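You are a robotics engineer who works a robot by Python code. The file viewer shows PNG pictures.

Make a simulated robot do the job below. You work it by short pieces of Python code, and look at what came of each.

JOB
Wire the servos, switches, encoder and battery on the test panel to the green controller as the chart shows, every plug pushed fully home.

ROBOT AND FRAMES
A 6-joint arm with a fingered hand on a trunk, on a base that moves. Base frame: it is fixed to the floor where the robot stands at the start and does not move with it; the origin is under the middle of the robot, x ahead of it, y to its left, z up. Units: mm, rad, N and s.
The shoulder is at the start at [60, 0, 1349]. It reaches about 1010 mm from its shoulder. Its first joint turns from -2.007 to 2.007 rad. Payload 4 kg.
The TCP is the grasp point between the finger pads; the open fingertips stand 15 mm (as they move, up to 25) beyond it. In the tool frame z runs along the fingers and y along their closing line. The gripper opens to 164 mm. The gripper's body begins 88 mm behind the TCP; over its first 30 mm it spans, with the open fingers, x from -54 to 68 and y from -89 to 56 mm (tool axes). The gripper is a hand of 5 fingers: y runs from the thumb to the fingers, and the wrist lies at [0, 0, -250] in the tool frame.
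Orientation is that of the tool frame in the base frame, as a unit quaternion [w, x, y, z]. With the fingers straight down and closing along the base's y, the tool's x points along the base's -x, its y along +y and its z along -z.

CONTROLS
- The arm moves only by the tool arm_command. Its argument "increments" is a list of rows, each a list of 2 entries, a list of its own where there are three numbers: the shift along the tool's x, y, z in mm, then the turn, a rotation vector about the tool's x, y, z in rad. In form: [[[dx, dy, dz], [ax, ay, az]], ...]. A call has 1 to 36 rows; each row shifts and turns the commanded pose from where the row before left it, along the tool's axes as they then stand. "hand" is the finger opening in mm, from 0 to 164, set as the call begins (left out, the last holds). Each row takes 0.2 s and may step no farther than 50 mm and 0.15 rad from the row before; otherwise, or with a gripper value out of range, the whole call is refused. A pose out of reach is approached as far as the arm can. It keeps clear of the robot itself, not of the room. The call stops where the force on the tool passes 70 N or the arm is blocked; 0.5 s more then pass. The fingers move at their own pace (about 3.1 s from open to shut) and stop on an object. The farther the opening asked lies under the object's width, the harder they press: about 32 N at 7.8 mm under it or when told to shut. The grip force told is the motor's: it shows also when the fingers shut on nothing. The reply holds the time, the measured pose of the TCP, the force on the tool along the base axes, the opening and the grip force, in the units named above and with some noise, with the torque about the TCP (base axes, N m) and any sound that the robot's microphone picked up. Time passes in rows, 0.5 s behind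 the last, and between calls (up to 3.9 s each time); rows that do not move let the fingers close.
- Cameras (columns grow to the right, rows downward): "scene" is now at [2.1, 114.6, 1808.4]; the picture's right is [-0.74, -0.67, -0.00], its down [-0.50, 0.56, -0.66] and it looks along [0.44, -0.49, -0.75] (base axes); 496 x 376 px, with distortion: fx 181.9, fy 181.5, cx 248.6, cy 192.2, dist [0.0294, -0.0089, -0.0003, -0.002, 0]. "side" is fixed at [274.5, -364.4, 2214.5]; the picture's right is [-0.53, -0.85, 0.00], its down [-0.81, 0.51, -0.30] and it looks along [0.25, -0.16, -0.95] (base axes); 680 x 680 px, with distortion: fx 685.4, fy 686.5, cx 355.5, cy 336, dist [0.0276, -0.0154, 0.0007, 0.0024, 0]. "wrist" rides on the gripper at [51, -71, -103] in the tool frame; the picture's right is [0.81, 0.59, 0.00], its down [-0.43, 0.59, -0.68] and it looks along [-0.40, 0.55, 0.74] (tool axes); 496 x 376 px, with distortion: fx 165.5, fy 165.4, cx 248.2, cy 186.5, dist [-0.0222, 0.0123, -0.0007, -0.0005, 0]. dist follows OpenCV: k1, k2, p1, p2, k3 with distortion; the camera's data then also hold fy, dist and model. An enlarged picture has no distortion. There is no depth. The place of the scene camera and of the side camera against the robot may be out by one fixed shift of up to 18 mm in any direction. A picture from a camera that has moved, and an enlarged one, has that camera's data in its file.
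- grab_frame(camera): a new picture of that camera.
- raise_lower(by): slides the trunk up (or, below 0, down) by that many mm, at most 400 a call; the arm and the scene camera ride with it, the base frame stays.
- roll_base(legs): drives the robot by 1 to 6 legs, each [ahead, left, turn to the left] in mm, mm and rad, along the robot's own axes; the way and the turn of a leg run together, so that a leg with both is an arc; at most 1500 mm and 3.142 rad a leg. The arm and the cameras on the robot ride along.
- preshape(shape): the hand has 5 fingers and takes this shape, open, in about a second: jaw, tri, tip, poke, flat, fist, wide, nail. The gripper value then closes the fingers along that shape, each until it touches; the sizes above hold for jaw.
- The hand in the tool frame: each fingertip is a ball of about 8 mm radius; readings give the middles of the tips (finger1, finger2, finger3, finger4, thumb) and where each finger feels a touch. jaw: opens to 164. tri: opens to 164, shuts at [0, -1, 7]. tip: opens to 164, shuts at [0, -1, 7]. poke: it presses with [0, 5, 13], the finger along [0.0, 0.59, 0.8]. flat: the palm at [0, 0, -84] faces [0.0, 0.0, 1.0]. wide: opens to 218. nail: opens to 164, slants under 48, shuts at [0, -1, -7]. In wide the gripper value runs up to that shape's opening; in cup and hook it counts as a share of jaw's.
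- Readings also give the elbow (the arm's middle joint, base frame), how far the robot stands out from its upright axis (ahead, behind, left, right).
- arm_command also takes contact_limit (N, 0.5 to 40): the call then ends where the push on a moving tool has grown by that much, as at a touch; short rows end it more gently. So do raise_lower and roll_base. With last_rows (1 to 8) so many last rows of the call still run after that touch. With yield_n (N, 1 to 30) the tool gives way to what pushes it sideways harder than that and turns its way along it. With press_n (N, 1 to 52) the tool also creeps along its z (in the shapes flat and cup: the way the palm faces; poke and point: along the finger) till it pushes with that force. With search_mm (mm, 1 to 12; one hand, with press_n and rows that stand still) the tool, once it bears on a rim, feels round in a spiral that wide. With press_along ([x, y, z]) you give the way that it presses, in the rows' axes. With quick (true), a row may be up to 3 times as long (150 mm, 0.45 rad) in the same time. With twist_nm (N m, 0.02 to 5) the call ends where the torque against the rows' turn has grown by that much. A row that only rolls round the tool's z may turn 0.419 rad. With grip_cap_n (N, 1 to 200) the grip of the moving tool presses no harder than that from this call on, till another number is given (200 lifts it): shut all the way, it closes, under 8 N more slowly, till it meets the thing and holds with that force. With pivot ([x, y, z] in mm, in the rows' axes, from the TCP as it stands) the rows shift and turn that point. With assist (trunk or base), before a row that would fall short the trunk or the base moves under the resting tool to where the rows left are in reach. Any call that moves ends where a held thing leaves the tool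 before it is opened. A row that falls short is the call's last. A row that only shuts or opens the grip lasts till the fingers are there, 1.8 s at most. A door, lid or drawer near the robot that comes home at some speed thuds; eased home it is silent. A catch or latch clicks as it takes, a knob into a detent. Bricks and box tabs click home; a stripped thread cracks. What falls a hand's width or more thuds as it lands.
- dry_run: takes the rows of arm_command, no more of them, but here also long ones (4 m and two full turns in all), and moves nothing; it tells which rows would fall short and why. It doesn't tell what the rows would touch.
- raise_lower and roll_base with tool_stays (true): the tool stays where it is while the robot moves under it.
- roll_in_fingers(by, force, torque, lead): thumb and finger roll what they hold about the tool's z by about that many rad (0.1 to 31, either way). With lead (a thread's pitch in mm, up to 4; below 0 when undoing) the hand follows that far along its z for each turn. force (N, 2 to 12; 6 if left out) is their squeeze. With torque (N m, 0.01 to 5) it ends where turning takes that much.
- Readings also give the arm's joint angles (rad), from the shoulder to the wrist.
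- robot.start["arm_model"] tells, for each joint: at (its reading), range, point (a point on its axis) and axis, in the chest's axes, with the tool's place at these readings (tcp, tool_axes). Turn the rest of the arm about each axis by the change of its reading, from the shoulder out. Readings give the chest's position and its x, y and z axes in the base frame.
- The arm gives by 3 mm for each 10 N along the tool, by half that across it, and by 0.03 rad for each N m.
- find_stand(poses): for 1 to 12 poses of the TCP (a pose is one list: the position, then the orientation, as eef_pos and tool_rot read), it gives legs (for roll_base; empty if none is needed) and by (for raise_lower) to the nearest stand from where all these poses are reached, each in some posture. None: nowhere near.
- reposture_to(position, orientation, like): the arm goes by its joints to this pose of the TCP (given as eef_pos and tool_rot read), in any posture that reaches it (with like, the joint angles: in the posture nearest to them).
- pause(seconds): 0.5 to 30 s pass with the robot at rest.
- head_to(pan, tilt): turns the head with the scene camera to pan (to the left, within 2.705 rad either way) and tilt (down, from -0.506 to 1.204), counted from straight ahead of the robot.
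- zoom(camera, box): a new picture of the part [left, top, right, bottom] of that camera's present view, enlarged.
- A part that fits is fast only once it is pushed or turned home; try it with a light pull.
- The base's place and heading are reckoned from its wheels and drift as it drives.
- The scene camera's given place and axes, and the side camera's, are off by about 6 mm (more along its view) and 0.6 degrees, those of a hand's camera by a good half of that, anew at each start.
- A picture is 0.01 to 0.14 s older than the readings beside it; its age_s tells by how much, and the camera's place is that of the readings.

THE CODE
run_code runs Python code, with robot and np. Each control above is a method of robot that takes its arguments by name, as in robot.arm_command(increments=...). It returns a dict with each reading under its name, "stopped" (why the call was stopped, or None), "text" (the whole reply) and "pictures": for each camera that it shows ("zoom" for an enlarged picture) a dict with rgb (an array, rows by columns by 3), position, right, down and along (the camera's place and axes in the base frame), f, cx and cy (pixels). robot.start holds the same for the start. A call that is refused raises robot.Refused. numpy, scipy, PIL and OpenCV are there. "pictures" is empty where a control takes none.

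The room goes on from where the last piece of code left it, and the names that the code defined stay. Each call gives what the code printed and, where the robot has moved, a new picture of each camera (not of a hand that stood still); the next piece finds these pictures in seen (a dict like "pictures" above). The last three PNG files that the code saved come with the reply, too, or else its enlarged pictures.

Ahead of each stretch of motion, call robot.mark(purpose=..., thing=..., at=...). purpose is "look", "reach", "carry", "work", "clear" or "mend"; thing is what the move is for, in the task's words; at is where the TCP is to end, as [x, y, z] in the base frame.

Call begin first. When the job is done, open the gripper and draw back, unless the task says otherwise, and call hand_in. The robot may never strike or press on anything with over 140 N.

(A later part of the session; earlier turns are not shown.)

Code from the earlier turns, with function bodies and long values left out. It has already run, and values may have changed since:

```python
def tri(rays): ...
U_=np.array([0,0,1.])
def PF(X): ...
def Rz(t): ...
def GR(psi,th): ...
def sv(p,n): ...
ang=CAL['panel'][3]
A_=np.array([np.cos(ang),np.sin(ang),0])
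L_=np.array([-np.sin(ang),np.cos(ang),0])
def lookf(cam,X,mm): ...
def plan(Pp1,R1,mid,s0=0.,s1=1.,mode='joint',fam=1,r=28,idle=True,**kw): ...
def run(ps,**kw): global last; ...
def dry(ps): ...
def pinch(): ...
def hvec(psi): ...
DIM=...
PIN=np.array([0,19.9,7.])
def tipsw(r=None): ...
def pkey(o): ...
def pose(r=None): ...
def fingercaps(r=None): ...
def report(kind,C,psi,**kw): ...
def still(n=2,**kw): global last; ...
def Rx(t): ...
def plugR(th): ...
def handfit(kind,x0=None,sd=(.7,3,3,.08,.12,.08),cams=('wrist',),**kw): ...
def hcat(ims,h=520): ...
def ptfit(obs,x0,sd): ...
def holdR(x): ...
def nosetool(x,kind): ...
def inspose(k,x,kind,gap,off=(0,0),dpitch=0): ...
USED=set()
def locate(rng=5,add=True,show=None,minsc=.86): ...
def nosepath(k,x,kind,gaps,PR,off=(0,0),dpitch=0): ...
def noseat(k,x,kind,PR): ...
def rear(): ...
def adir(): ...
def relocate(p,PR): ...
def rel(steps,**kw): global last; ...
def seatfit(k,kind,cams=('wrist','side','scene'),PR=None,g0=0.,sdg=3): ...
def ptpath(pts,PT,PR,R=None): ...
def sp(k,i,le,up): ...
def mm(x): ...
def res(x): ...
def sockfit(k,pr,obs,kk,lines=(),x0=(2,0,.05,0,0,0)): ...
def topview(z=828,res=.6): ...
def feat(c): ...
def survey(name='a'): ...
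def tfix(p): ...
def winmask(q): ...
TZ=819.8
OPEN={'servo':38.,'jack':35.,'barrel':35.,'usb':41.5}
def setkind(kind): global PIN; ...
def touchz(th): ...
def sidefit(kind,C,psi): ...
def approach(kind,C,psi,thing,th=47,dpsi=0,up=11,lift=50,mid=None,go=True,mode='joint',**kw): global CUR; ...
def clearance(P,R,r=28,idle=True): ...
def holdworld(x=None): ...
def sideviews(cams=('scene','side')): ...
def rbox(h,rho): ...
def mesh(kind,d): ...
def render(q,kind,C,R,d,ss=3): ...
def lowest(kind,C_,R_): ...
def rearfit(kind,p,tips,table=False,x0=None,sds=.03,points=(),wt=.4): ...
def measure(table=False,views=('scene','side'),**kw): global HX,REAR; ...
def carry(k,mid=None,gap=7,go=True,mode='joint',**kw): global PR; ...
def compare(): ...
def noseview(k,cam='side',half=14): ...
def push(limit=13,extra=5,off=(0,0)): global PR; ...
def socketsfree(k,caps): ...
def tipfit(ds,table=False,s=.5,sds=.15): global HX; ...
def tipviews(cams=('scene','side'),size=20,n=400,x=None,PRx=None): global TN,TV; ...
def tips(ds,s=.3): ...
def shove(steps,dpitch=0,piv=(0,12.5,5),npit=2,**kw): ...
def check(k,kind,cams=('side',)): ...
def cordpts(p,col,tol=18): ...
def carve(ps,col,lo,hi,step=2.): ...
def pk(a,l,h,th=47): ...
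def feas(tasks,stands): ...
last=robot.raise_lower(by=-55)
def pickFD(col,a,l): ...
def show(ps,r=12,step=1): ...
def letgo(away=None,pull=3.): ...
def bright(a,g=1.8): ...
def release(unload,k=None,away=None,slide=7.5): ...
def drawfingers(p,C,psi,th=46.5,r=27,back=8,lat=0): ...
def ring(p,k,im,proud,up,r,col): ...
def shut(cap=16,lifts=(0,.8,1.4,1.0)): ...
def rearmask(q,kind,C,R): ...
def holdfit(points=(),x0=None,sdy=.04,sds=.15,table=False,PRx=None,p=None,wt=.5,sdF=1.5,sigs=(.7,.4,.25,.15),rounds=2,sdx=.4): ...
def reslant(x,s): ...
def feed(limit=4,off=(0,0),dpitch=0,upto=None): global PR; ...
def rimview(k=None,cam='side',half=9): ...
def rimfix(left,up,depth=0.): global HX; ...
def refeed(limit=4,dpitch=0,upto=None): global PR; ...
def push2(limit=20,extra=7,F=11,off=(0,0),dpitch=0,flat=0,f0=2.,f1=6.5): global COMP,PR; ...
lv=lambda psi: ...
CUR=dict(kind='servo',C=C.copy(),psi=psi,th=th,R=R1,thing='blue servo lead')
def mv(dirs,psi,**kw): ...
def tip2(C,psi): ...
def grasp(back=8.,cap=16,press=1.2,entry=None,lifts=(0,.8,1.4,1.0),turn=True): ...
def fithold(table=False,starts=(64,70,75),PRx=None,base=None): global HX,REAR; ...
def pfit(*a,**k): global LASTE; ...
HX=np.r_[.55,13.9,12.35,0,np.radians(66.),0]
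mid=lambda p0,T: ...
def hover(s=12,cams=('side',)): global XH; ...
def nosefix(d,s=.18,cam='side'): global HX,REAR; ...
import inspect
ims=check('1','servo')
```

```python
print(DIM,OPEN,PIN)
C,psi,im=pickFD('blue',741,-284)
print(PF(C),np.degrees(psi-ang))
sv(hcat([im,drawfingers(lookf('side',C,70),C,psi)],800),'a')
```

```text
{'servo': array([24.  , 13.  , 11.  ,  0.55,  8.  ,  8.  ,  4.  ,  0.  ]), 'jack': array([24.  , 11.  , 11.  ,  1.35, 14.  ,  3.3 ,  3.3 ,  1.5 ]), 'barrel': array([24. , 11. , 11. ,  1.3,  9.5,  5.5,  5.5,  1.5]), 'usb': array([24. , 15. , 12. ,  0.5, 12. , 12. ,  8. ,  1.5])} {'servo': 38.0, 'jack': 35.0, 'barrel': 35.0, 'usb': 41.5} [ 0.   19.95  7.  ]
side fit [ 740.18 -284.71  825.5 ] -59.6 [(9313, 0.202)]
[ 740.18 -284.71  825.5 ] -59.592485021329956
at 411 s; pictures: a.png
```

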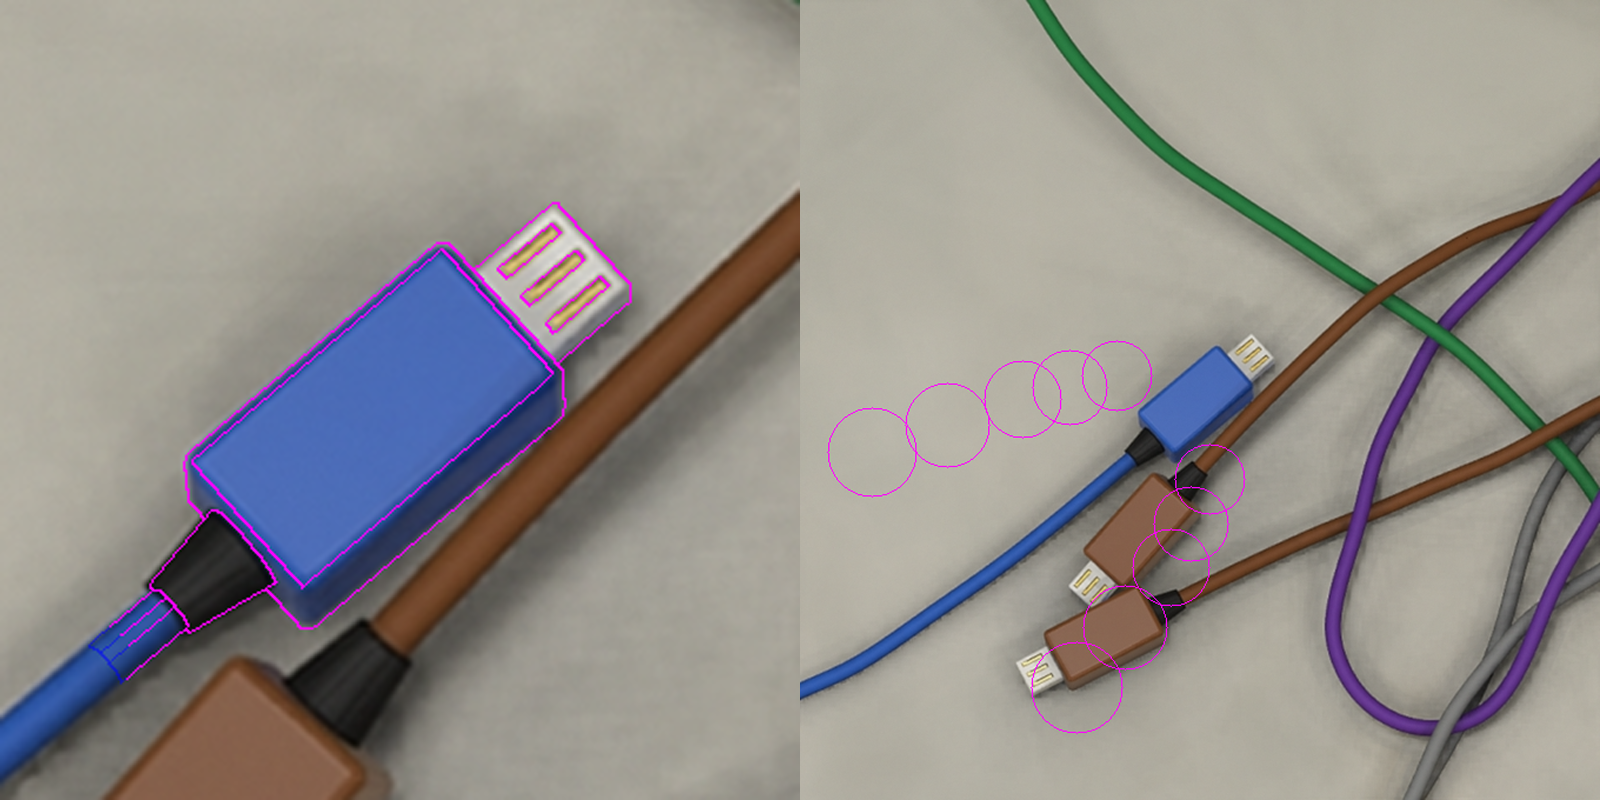

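```python
def napproach(kind,C,psi,thing,side=1,along=2,off=10.5,th=39,h=26,mid=None,go=True,hw=None,**kw):
    "side=1: finger 3 over the right edge (sweep left); side=-1: finger 2 over the left edge"
    global CUR
    setkind(kind);th=np.radians(th);R1=GR(psi,th);hw=hw or {'servo':15.7,'usb':16.8}.get(kind,14.8)
    T=C+along*hvec(psi)+side*(hw-off)*lv(psi);T[2]=TZ+h;T=T-R1@np.array([0,2.2,-.8]);p0=pinch()
    mid=mid(p0,T) if mid else [p0+(T-p0)*.3+20*U_,T+70*U_-10*hvec(psi)]
    ps=plan(T,R1,mid,idle=False,**{'s1':.85,**kw})
    CUR=dict(kind=kind,C=C.copy(),psi=psi,th=np.radians(46.5),R=R1,thing=thing,dpsi=0,side=side)
    if dry(ps) and go:
        robot.mark(purpose='reach',thing=thing,at=(T-R1@PIN).tolist());run(ps,hand=OPEN[kind])
        c,p_,im=report(kind,C,psi,sigs=(1.2,.7,.4,.25));CUR.update(C=c,psi=p_);sv(hcat([im,lookf('wrist',C,45)],450),'a')
    return ps
ps=napproach('servo',C,psi,'blue servo lead',go=False);show(ps,27,2)
```

```text
plan: 14 rows, margin 0.36 (end 0.64), max dq 0.02, table 17.1 (mid 37.1), panel 46.1, pitch -11..18, q end [-0.28  0.65  0.    1.85  2.08 -0.77  2.16]
every row is in reach
[771. -35. 970.] [133.  85.] head -1 pitch 7 roll 0 [-0.63  0.47  0.    2.08  0.93 -0.74  2.63]
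[767. -78. 960.] [124.  87.] head -10 pitch 3 roll 0 [-0.61  0.46  0.    2.08  1.12 -0.75  2.55]
[ 760. -131.  946.] [111.  87.] head -22 pitch -1 roll 1 [-0.56  0.47  0.    2.06  1.38 -0.77  2.43]
[ 755. -178.  930.] [98. 85.] head -34 pitch -7 roll 1 [-0.5   0.48  0.    2.01  1.63 -0.79  2.33]
[ 750. -221.  912.] [82. 76.] head -46 pitch -13 roll 1 [-0.43  0.52  0.    1.95  1.86 -0.8   2.23]
[ 747. -260.  887.] [58. 55.] head -58 pitch -20 roll 0 [-0.34  0.57  0.    1.87  2.08 -0.81  2.13]
[ 746. -284.  853.] [24. 48.] head -61 pitch -22 roll -1 [-0.28  0.64  0.    1.85  2.09 -0.78  2.15]
at 411 s; pictures: scene, wrist, side
```

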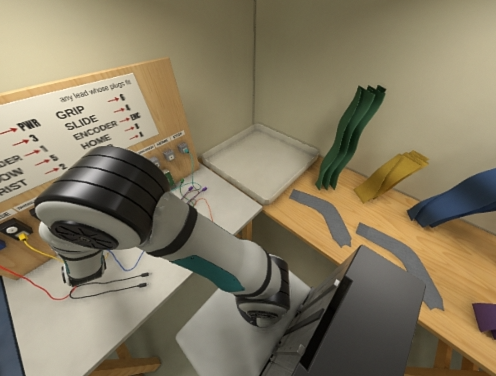

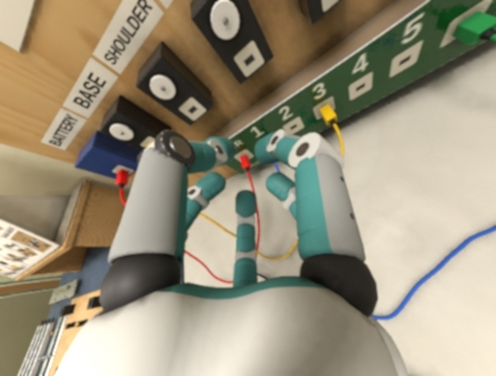

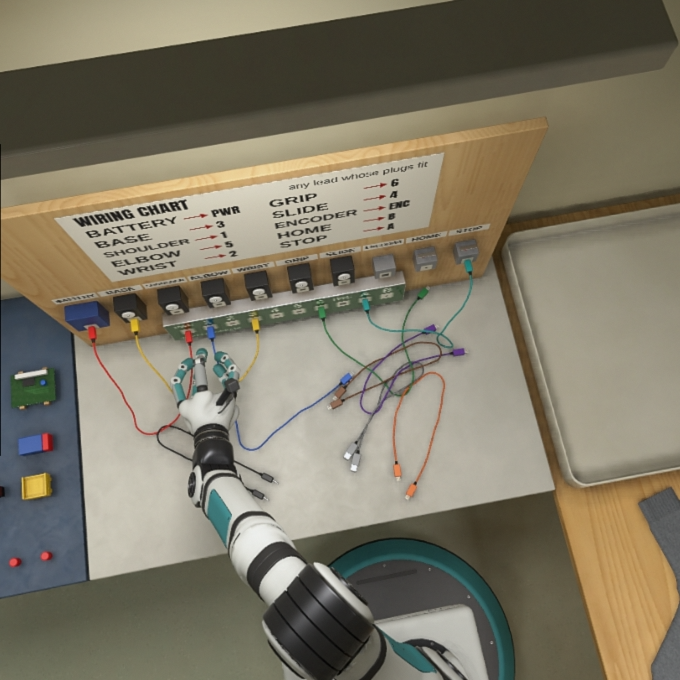

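```python
ps=napproach('servo',C,psi,'blue servo lead',go=True);print(tip2(CUR['C'],CUR['psi']))
```

```text
plan: 14 rows, margin 0.36 (end 0.64), max dq 0.02, table 17.1 (mid 37.1), panel 46.1, pitch -11..18, q end [-0.28  0.65  0.    1.85  2.08 -0.77  2.16]
every row is in reach
t 414.1 stop None tcp [ 752.3  -295.06  865.73] F [-0.27  0.97 -0.1 ] open 38.8 ff 0.0 q [-0.283, 0.649, 0.0, 1.85, 2.08, -0.771, 2.168]
    torque: [0.0, 0.03, -0.03]
    fingertips: [[25.4, -8.9, 5.0], [15.8, 21.8, 5.8], [-15.4, 22.3, 6.0], [-25.8, -7.6, 7.5], [-0.1, -27.4, 6.0]]
plug [ 739.51 -283.29  825.5 ] -59.7 [(3020, 0.12)]
f2 [  3.36 -10.69  21.97] f3 [ 3.01 20.51 21.58] pinch [ 5.51  5.12 22.24]
[  3.61 -10.88  21.01]
at 414 s; pictures: scene, wrist, side, a.png
```

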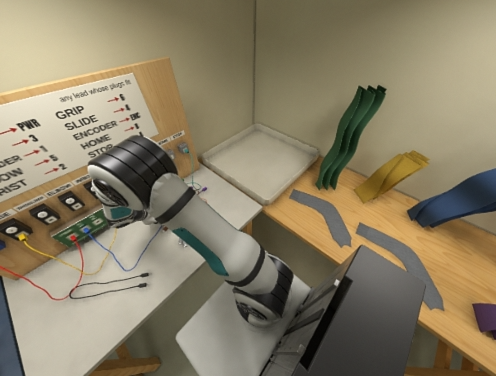

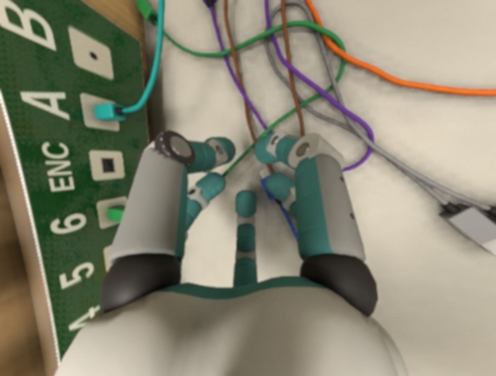

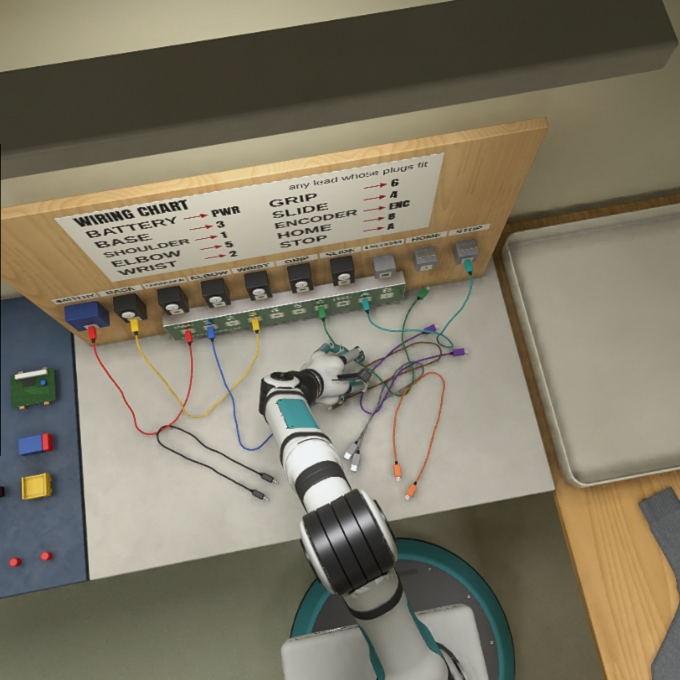

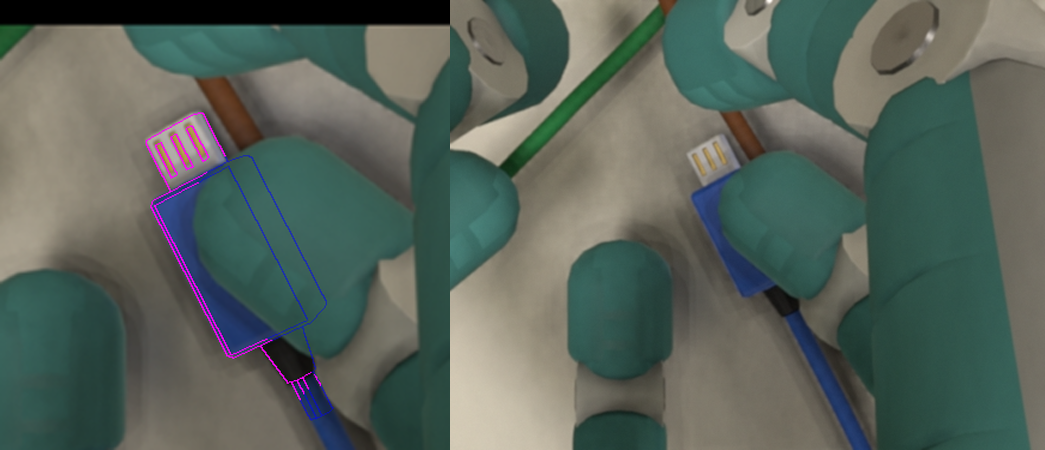

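```python
C,psi=CUR['C'],CUR['psi']
robot.mark(purpose='work',thing='blue servo lead: slide its plug clear of the brown plugs',at=(pose()[0]+30*lv(psi)-11*U_).tolist())
mv([(-1.5,0,-4),(-1,0,-3),(-.5,0,-2),(0,0,-1.5),(0,0,-1.2)],psi,contact_limit=2.5);print(tip2(C,psi))
mv([(0,3,0),(-1,6,0),(-1,7,0),(-1,7,0),(0,6,0),(0,3,0)],psi,contact_limit=8);print(tip2(C,psi))
c,p_,im=report('servo',C+31*lv(psi)-2*hvec(psi),psi+.12,sigs=(2.5,1.2,.7,.4,.25));sv(hcat([im,lookf('wrist',c,45)],500),'a')
```

```text
t 415.5 stop stopped in row 5: the force on the tool changed by as much as was asked; the commanded pose now lies on the row's line, as far along as the tool got tcp [ 752.04 -291.4   858.24] F [ 0.42 -0.27  1.4 ] open 38.9 ff 0.1 q [-0.29, 0.665, 0.0, 1.847, 2.073, -0.77, 2.185]
    torque: [0.01, 0.04, 0.03]
    fingertips: [[25.4, -8.9, 5.0], [15.3, 20.9, 6.3], [-15.4, 22.3, 6.0], [-25.8, -7.6, 7.5], [-0.1, -27.4, 6.0]]
    touch: [-, [12.7, 24.5, 13.8], -, -, -]
    stopped in row 5: the force on the tool changed by as much as was asked; the commanded pose now lies on the row's line, as far along as the tool got
[ 0.32 -9.25 13.52]
t 418.1 stop None tcp [ 778.23 -272.74  856.01] F [0.51 0.62 0.  ] open 38.9 ff 0.1 q [-0.309, 0.723, 0.0, 1.735, 2.126, -0.806, 2.129]
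    torque: [-0.01, 0.01, -0.03]
    fingertips: [[25.4, -8.9, 5.0], [16.1, 23.6, 6.5], [-15.4, 22.3, 6.0], [-25.8, -7.6, 7.5], [-0.1, -27.4, 6.0]]
[-2.59 22.79 11.28]
plug [ 767.42 -265.85  825.5 ] -50.5 [(4804, 0.035)]
f2 [-4.42 -9.62 10.55] f3 [ 1.23 21.37 11.88] pinch [ 1.23  5.77 12.52]
at 418 s; pictures: scene, wrist, side, a.png
```

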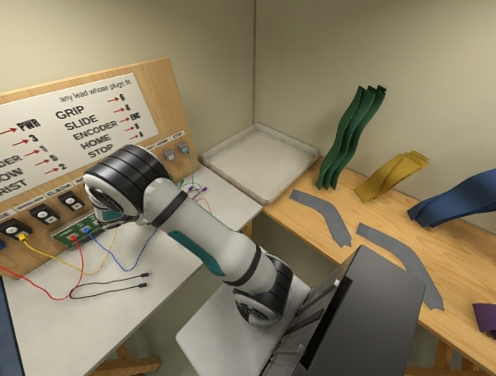

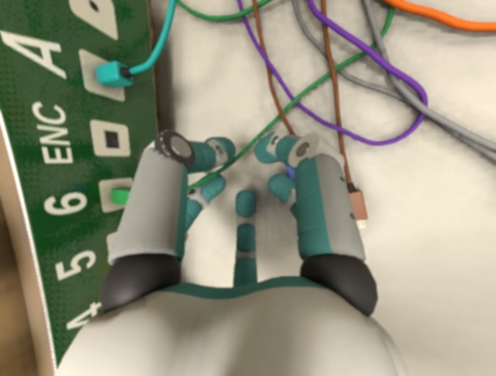

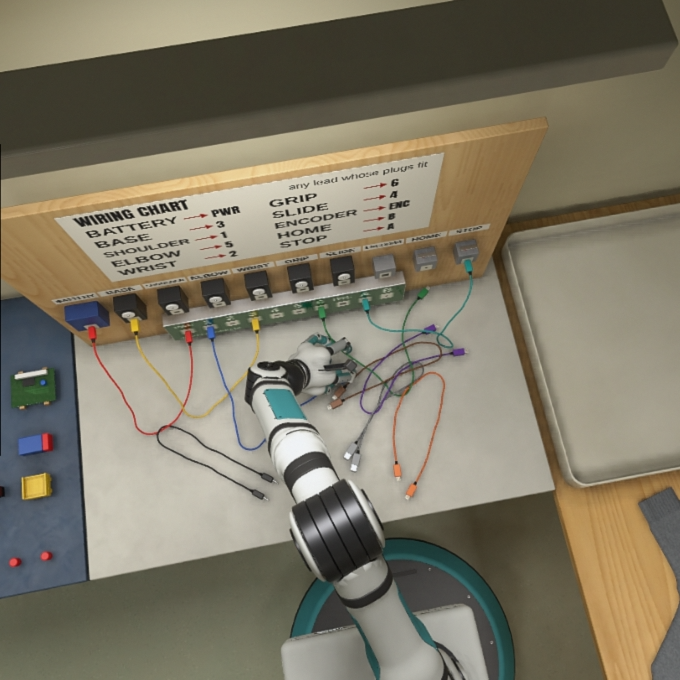

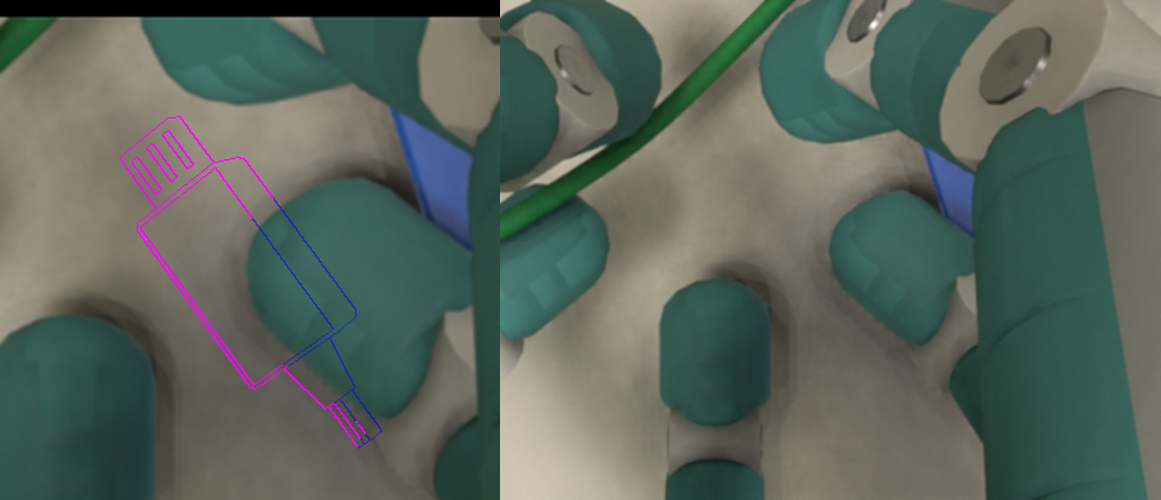

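```python
sv(hcat([lookf('side',C,60),lookf('wrist',C,50),lookf('scene',C,70)],620),'a')
```

```text
at 418 s; pictures: none, as the robot has not moved
```

View /tmp/a.png

```text
The path /tmp/a.png does not exist. Please provide a valid path.
```

```python
sv(hcat([lookf('side',C,60),lookf('wrist',C,50)],700),'a')
```

```text
at 418 s; pictures: a.png
```

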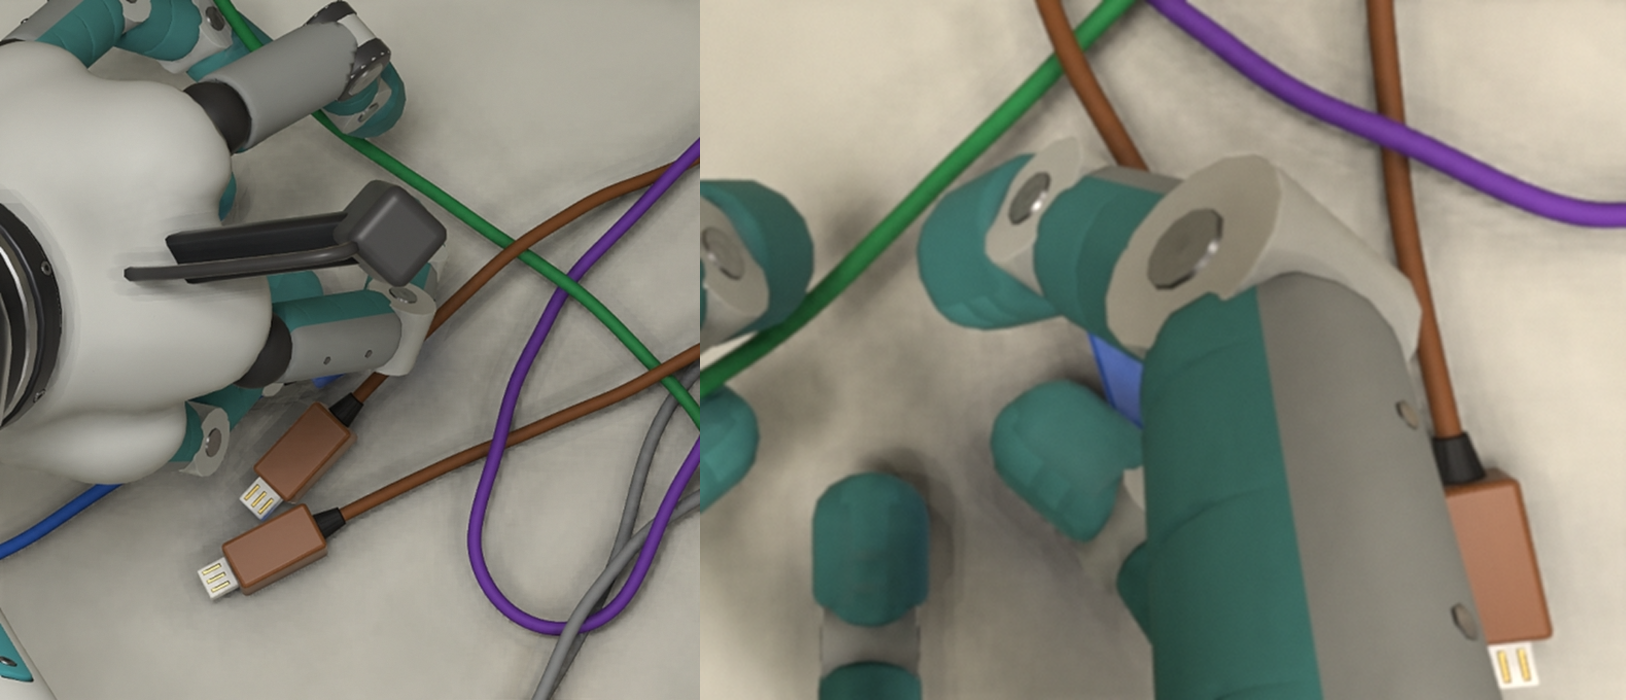

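```python
robot.mark(purpose='mend',thing='blue servo lead: slide its plug clear of the brown plugs',at=(pose()[0]-32*lv(psi)+6*U_).tolist())
mv([(0,-2,3),(1,-6,3.5),(1,-9,0.5),(0,-9,0),(0,-6,0)],psi);print(tip2(C,psi))
c,p_,im=report('servo',C+3*lv(psi),psi,sigs=(2.5,1.2,.7,.4,.25));sv(hcat([im,lookf('wrist',c,45)],500),'a')
```

```text
t 419.6 stop None tcp [ 752.06 -292.67  864.14] F [-1.06 -0.3  -0.7 ] open 38.9 ff 0.0 q [-0.291, 0.649, 0.0, 1.852, 2.08, -0.773, 2.175]
    torque: [0.0, 0.01, -0.02]
    fingertips: [[25.4, -8.9, 5.0], [15.7, 22.7, 6.1], [-15.4, 22.3, 6.0], [-25.8, -7.6, 7.5], [-0.1, -27.4, 6.0]]
[ 1.44 -9.84 19.38]
plug [ 742.7  -282.48  825.5 ] -69.5 [(4523, 0.178)]
f2 [  1.93 -12.55  19.54] f3 [-3.22 18.12 20.02] pinch [ 1.87  3.37 20.65]
at 420 s; pictures: scene, wrist, side, a.png
```

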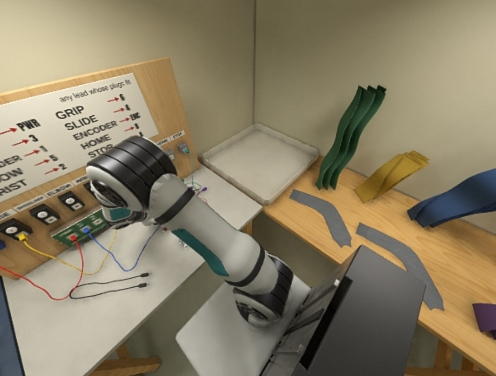

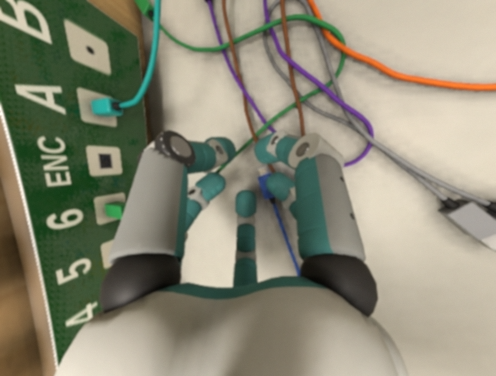

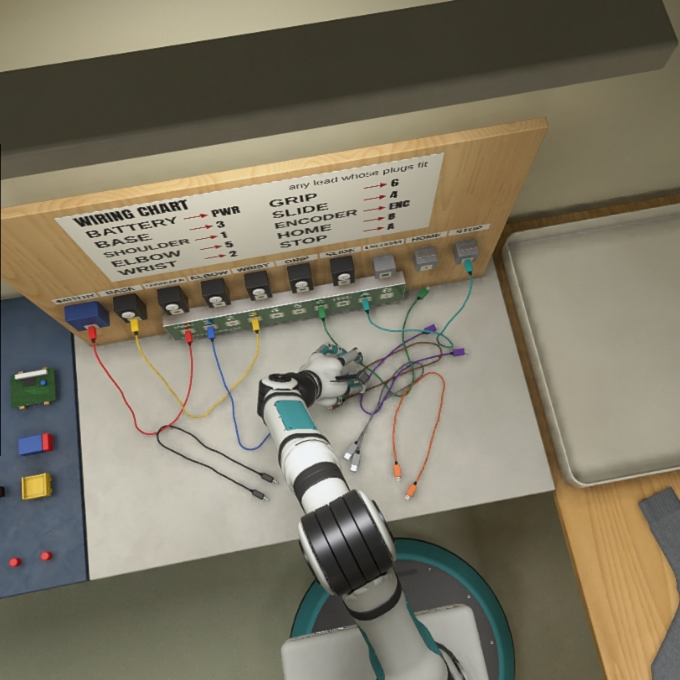

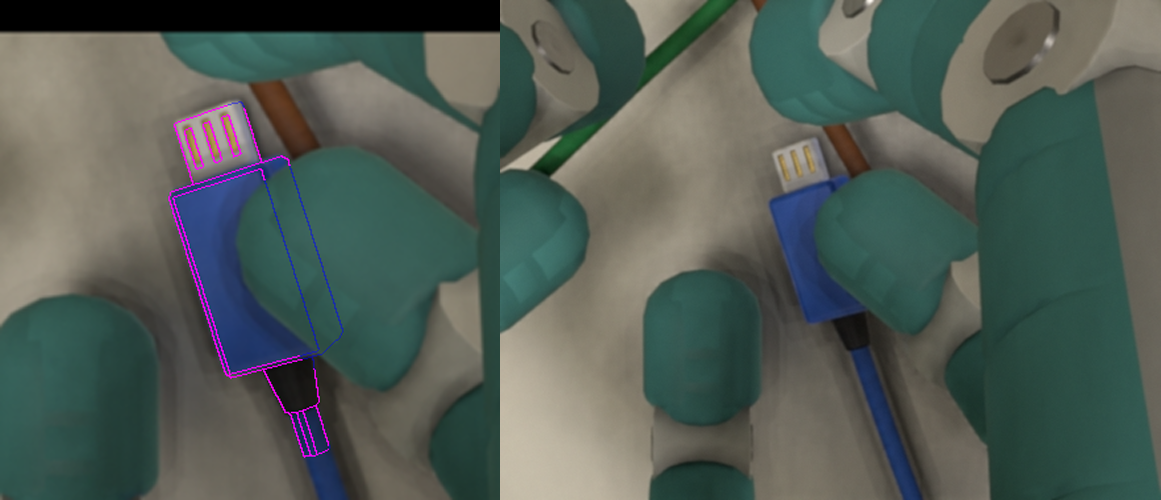

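```python
C,psi=c,p_
mv([(0,-1.2,-4),(0,-.6,-3),(0,0,-2),(0,0,-1.5),(0,0,-1.2)],psi,contact_limit=2.5);t=tip2(C,psi);print(t)
if t[2]<11:
    mv([(0,3,0),(-1,6,0),(-1,7,0),(-1,7,0),(0,5,0),(0,2,0)],psi,contact_limit=8);print(tip2(C,psi))
    c,p_,im=report('servo',C+29*lv(psi)-2*hvec(psi),psi+.2,sigs=(2.5,1.2,.7,.4,.25));sv(hcat([im,lookf('wrist',c,45)],500),'a')
```

```text
t 421.2 stop stopped in row 5: the force on the tool changed by as much as was asked; the commanded pose now lies on the row's line, as far along as the tool got tcp [ 750.16 -292.07  854.79] F [1.17 1.41 2.1 ] open 39.2 ff 0.0 q [-0.29, 0.663, 0.0, 1.855, 2.068, -0.766, 2.194]
    torque: [0.03, 0.05, -0.01]
    fingertips: [[25.4, -8.9, 5.0], [15.6, 21.0, 6.0], [-15.4, 22.3, 6.0], [-25.8, -7.6, 7.5], [-0.1, -27.4, 6.0]]
    touch: [-, [21.8, 35.9, 1.6], -, -, -]
    stopped in row 5: the force on the tool changed by as much as was asked; the commanded pose now lies on the row's line, as far along as the tool got
[  1.48 -14.31  10.09]
t 423.1 stop None tcp [ 777.74 -279.17  856.  ] F [-0.88  0.62  0.4 ] open 38.8 ff 0.0 q [-0.298, 0.723, 0.0, 1.744, 2.117, -0.798, 2.133]
    torque: [0.0, -0.04, 0.03]
    fingertips: [[25.4, -8.9, 5.0], [14.4, 23.0, 6.7], [-15.4, 22.3, 6.0], [-25.8, -7.6, 7.5], [-0.1, -27.4, 6.0]]
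[-0.92 16.04 11.26]
plug [ 769.06 -267.21  825.5 ] -59.6 [(5296, 0.142)]
f2 [  1.09 -12.91  10.76] f3 [ 1.15 16.89 11.85] pinch [ 3.63  1.49 12.5 ]
at 423 s; pictures: scene, wrist, side, a.png
```

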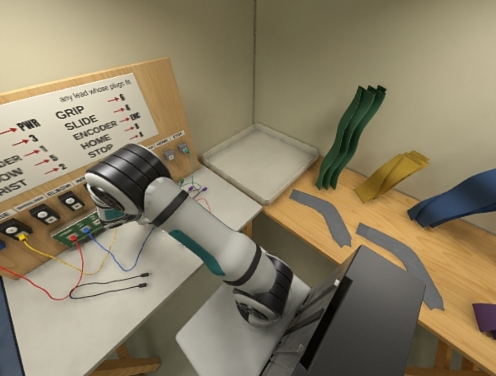

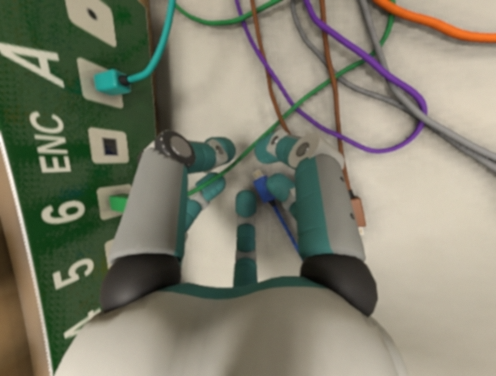

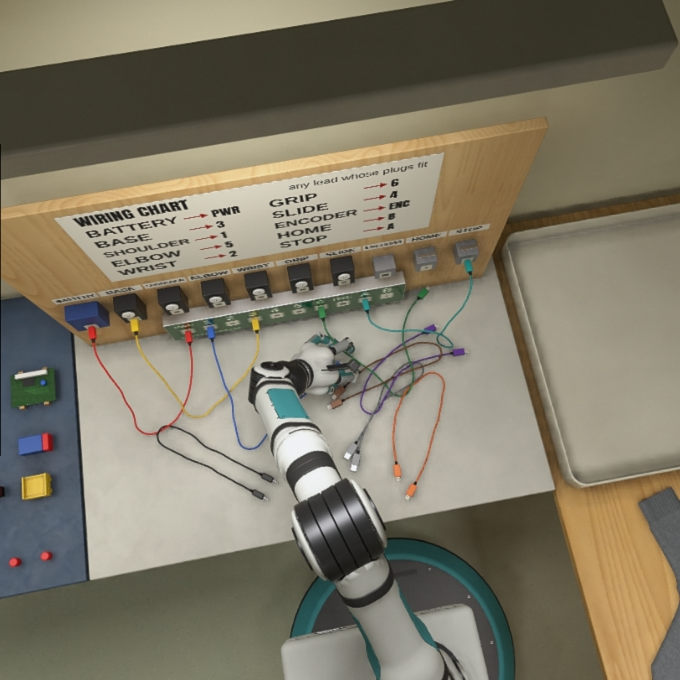

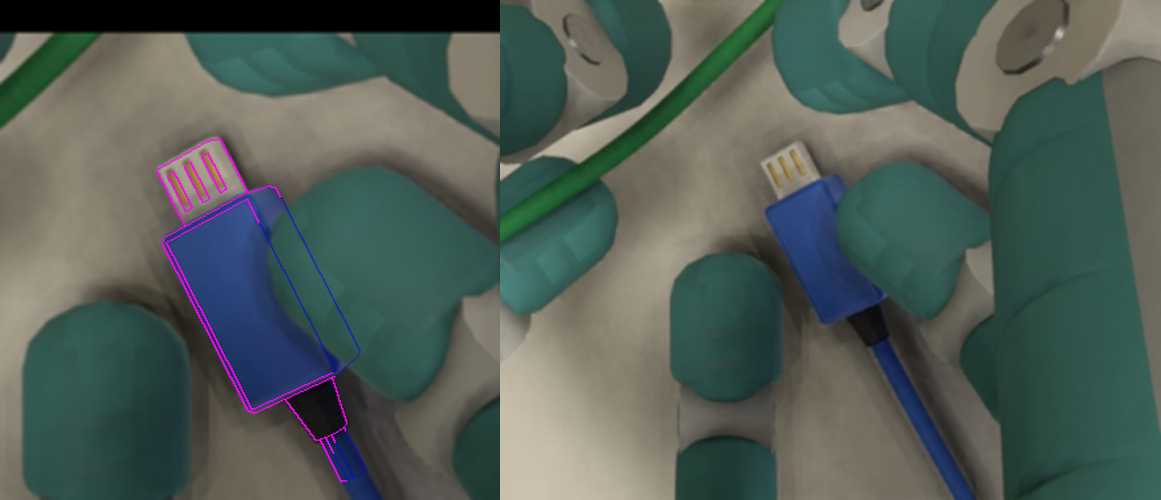

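```python
C,psi=c,p_;CUR.update(C=c,psi=p_)
pS=lookf('side',C+20*hvec(psi)+25*U_,50);pW=lookf('wrist',C+20*hvec(psi)+25*U_+10*lv(psi),50)
print((tipsw()-C)@Rz(psi))
sv(hcat([pS,pW],700),'a')
print(pS['rgb'].shape,pW['rgb'].shape)
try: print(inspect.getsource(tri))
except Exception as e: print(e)
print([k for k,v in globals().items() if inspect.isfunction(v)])
```

```text
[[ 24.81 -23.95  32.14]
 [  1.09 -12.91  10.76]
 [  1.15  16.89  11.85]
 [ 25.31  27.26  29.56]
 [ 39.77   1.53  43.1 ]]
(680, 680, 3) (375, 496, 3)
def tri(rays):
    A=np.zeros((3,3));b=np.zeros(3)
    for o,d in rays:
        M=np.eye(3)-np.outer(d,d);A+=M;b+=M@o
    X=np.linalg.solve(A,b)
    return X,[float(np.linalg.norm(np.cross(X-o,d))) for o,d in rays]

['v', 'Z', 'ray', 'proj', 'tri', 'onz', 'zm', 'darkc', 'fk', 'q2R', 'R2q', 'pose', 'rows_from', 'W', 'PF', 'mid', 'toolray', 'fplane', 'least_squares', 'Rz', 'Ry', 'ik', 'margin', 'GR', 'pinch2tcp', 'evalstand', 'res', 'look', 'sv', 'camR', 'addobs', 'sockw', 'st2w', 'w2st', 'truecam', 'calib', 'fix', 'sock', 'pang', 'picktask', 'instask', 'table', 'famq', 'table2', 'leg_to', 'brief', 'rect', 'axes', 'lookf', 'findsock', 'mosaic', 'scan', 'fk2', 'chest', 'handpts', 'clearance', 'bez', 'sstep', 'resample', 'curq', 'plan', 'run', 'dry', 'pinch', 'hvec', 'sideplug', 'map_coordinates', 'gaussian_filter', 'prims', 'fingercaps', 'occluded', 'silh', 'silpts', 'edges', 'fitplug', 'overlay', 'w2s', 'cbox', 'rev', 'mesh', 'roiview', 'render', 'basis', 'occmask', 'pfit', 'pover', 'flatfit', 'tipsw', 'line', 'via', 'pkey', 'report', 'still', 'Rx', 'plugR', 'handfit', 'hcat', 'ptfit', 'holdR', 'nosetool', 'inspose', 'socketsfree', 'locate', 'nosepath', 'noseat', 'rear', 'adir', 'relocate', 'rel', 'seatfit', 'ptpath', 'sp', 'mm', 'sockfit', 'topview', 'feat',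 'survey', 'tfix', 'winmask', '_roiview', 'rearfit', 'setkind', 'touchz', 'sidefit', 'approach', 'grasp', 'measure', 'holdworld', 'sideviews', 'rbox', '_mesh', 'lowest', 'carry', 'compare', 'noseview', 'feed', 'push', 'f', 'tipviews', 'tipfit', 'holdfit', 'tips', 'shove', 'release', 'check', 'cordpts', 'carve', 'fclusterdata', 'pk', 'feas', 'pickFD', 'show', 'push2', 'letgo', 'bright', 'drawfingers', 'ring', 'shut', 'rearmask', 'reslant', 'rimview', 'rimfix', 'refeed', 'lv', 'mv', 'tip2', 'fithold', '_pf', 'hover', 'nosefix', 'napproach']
at 423 s; pictures: a.png
```

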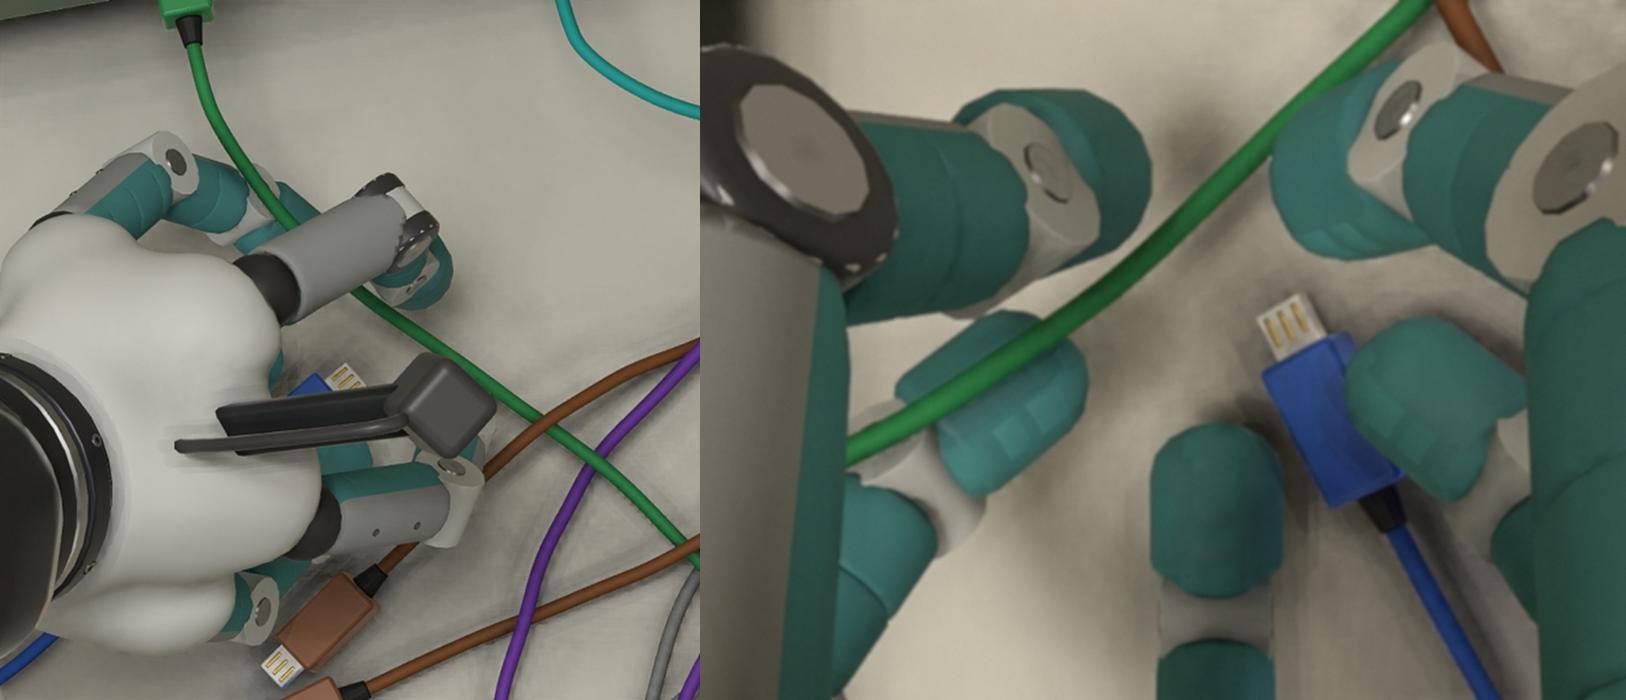

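```python
robot.mark(purpose='reach',thing='blue servo lead',at=(C-8*hvec(psi)-GR(psi,CUR['th'])@PIN).tolist())
grasp(back=8,cap=16)
ims=fithold();print(HX[:3],np.degrees(HX[3:]));sv(hcat(ims+[lookf('wrist',C,45)],400),'a')
```

```text
t 424.4 stop None tcp [ 769.3  -266.84  848.54] F [0.28 0.11 3.  ] open 38.8 ff 0.1 q [-0.368, 0.771, 0.0, 1.758, 1.97, -0.892, 2.321]
    torque: [0.03, 0.02, 0.0]
    fingertips: [[25.4, -8.9, 5.0], [15.8, 20.0, 6.3], [-16.3, 21.5, 5.4], [-25.8, -7.6, 7.5], [-0.1, -27.4, 6.0]]
    touch: [-, [15.9, 28.7, 11.2], [-16.1, 28.9, 11.2], -, -]
t 428.3 stop None tcp [ 769.28 -266.42  850.93] F [-0.29  0.21 -0.3 ] open 4.5 ff 15.7 q [-0.367, 0.764, 0.0, 1.759, 1.97, -0.892, 2.316]
    torque: [-0.01, 0.0, 0.0]
    fingertips: [[7.5, 1.9, 5.8], [11.7, 11.1, 4.8], [-11.2, 13.2, 4.8], [-5.6, 2.9, 7.2], [0.8, -5.9, 6.4]]
pinch height 11.820083084162206
hold [ 0.43 13.94 13.46] roll,slant,yaw [-0.3  61.9   0.87] nose [ 0.13  4.52 31.1 ] priors [0.04 0.91] [(3505, 0.164)] low 3.42 sd [0.27 0.14 0.16] [1.52 0.64 0.76]
hold [ 0.36 14.18 13.55] roll,slant,yaw [-0.42 62.9   1.18] nose [-0.05  5.07 31.35] priors [0.14 0.83] [(3515, 0.171)] low 3.01 sd [0.24 0.15 0.17] [1.33 0.64 0.65]
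hold [ 0.15 15.43 13.86] roll,slant,yaw [-0.14 67.77  2.34] nose [-0.67  7.88 32.35] priors [0.6  0.64] [(3667, 0.224)] low 1.09 sd [0.27 0.19 0.22] [1.52 0.75 0.69]
[ 0.43 13.94 13.46] [ 0.   61.9   0.87]
at 428 s; pictures: scene, wrist, side, a.png
```

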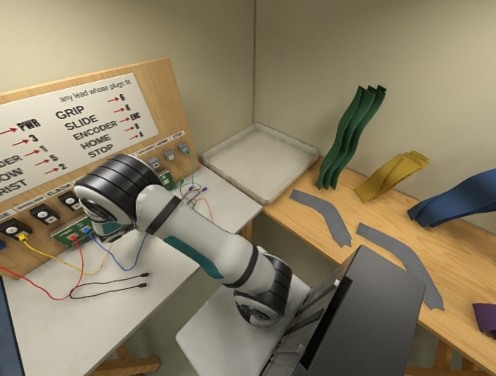

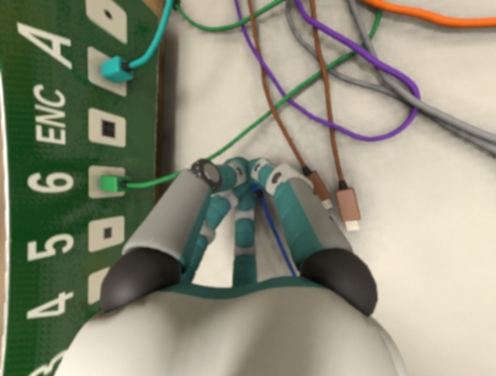

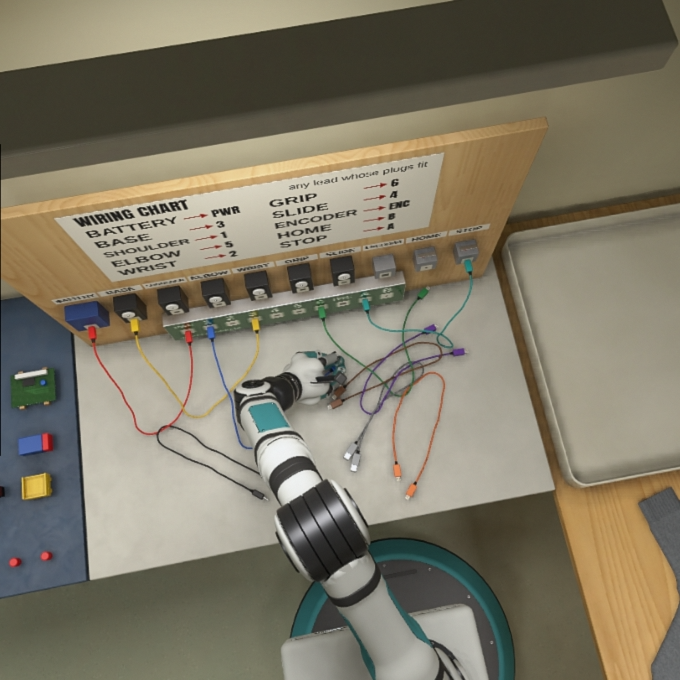

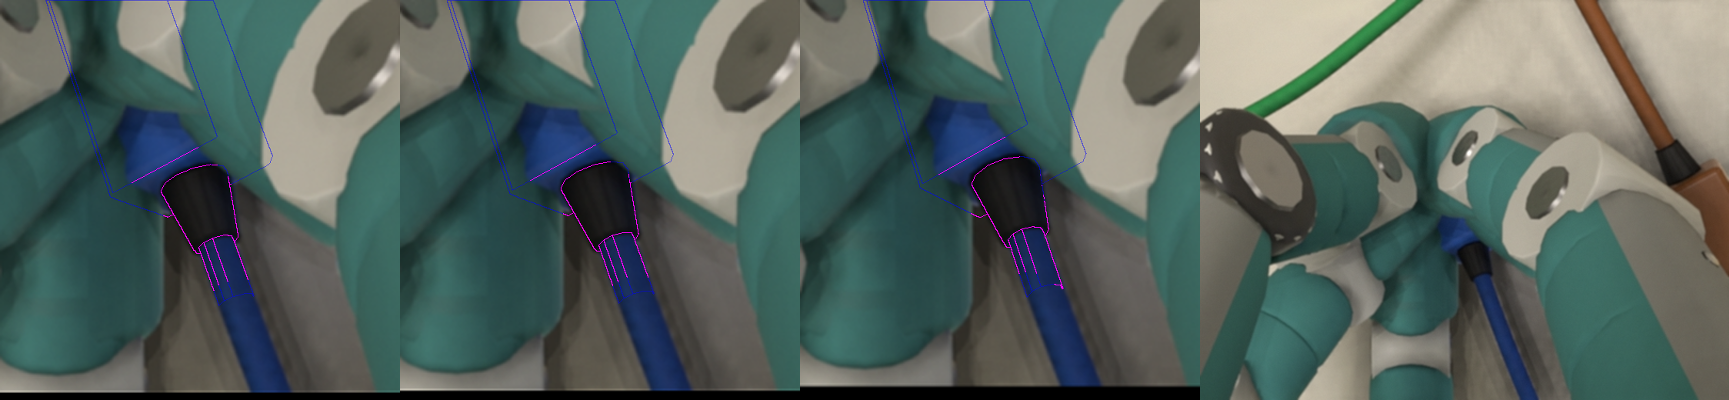

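```python
ims=fithold(starts=(54,58,61));print(HX[:3],np.degrees(HX[3:]))
midf=lambda p0,T:[p0+110*U_-60*A_+60*L_,T-150*A_+10*U_+20*L_]
ps=carry('SHOULDER',mid=midf,gap=8,s0=.08,s1=.88,go=False);show(ps,12,2)
```

```text
hold [ 0.37 13.61 13.37] roll,slant,yaw [-0.23 60.38  0.83] nose [ 0.08  3.73 30.75] priors [-0.09  0.74] [(3470, 0.164)] low 3.98 sd [0.24 0.15 0.17] [1.23 0.67 0.64]
hold [ 0.36 13.77 13.41] roll,slant,yaw [-0.45 61.22  1.02] nose [ 0.    4.15 30.94] priors [-0.03  0.77] [(3478, 0.166)] low 3.67 sd [0.24 0.15 0.17] [1.44 0.63 0.64]
hold [ 0.39 13.86 13.43] roll,slant,yaw [-0.08 61.65  0.97] nose [ 0.06  4.37 31.03] priors [0.01 0.84] [(3486, 0.167)] low 3.56 sd [0.24 0.15 0.17] [1.43 0.62 0.62]
[ 0.37 13.61 13.37] [ 0.   60.38  0.83]
plan: 15 rows, margin 0.49 (end 0.85), max dq 0.02, table 6.1 (mid 38.1), panel 11.9, pitch -3..10, q end [-0.61  0.55  0.    1.71  1.43 -0.54  2.08]
every row is in reach
[ 762. -256.  837.] [12. 46.] head -59 pitch -14 roll 0 [-0.38  0.75  0.    1.77  1.98 -0.9   2.31]
[ 744. -229.  872.] [47. 71.] head -55 pitch -13 roll 0 [-0.44  0.65  0.    1.85  1.98 -0.91  2.29]
[ 729. -179.  914.] [ 89. 100.] head -42 pitch -12 roll 1 [-0.53  0.5   0.    1.98  1.88 -0.85  2.27]
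[ 724. -125.  948.] [122. 119.] head -28 pitch -9 roll 2 [-0.61  0.41  0.    2.04  1.75 -0.78  2.25]
[731. -68. 978.] [150. 122.] head -15 pitch -6 roll 2 [-0.66  0.37  0.    2.05  1.6  -0.71  2.22]
[ 762.  -13. 1001.] [173.  93.] head -4 pitch -2 roll 1 [-0.68  0.4   0.    1.96  1.45 -0.62  2.19]
[ 820.   11. 1009.] [181.  38.] head 0 pitch 0 roll 0 [-0.64  0.51  0.    1.79  1.41 -0.57  2.13]
[ 845.   10. 1008.] [180.  13.] head 0 pitch 0 roll 0 [-0.61  0.55  0.    1.71  1.43 -0.54  2.08]
at 428 s; pictures: scene, wrist, side, 1490_zoom.png
```

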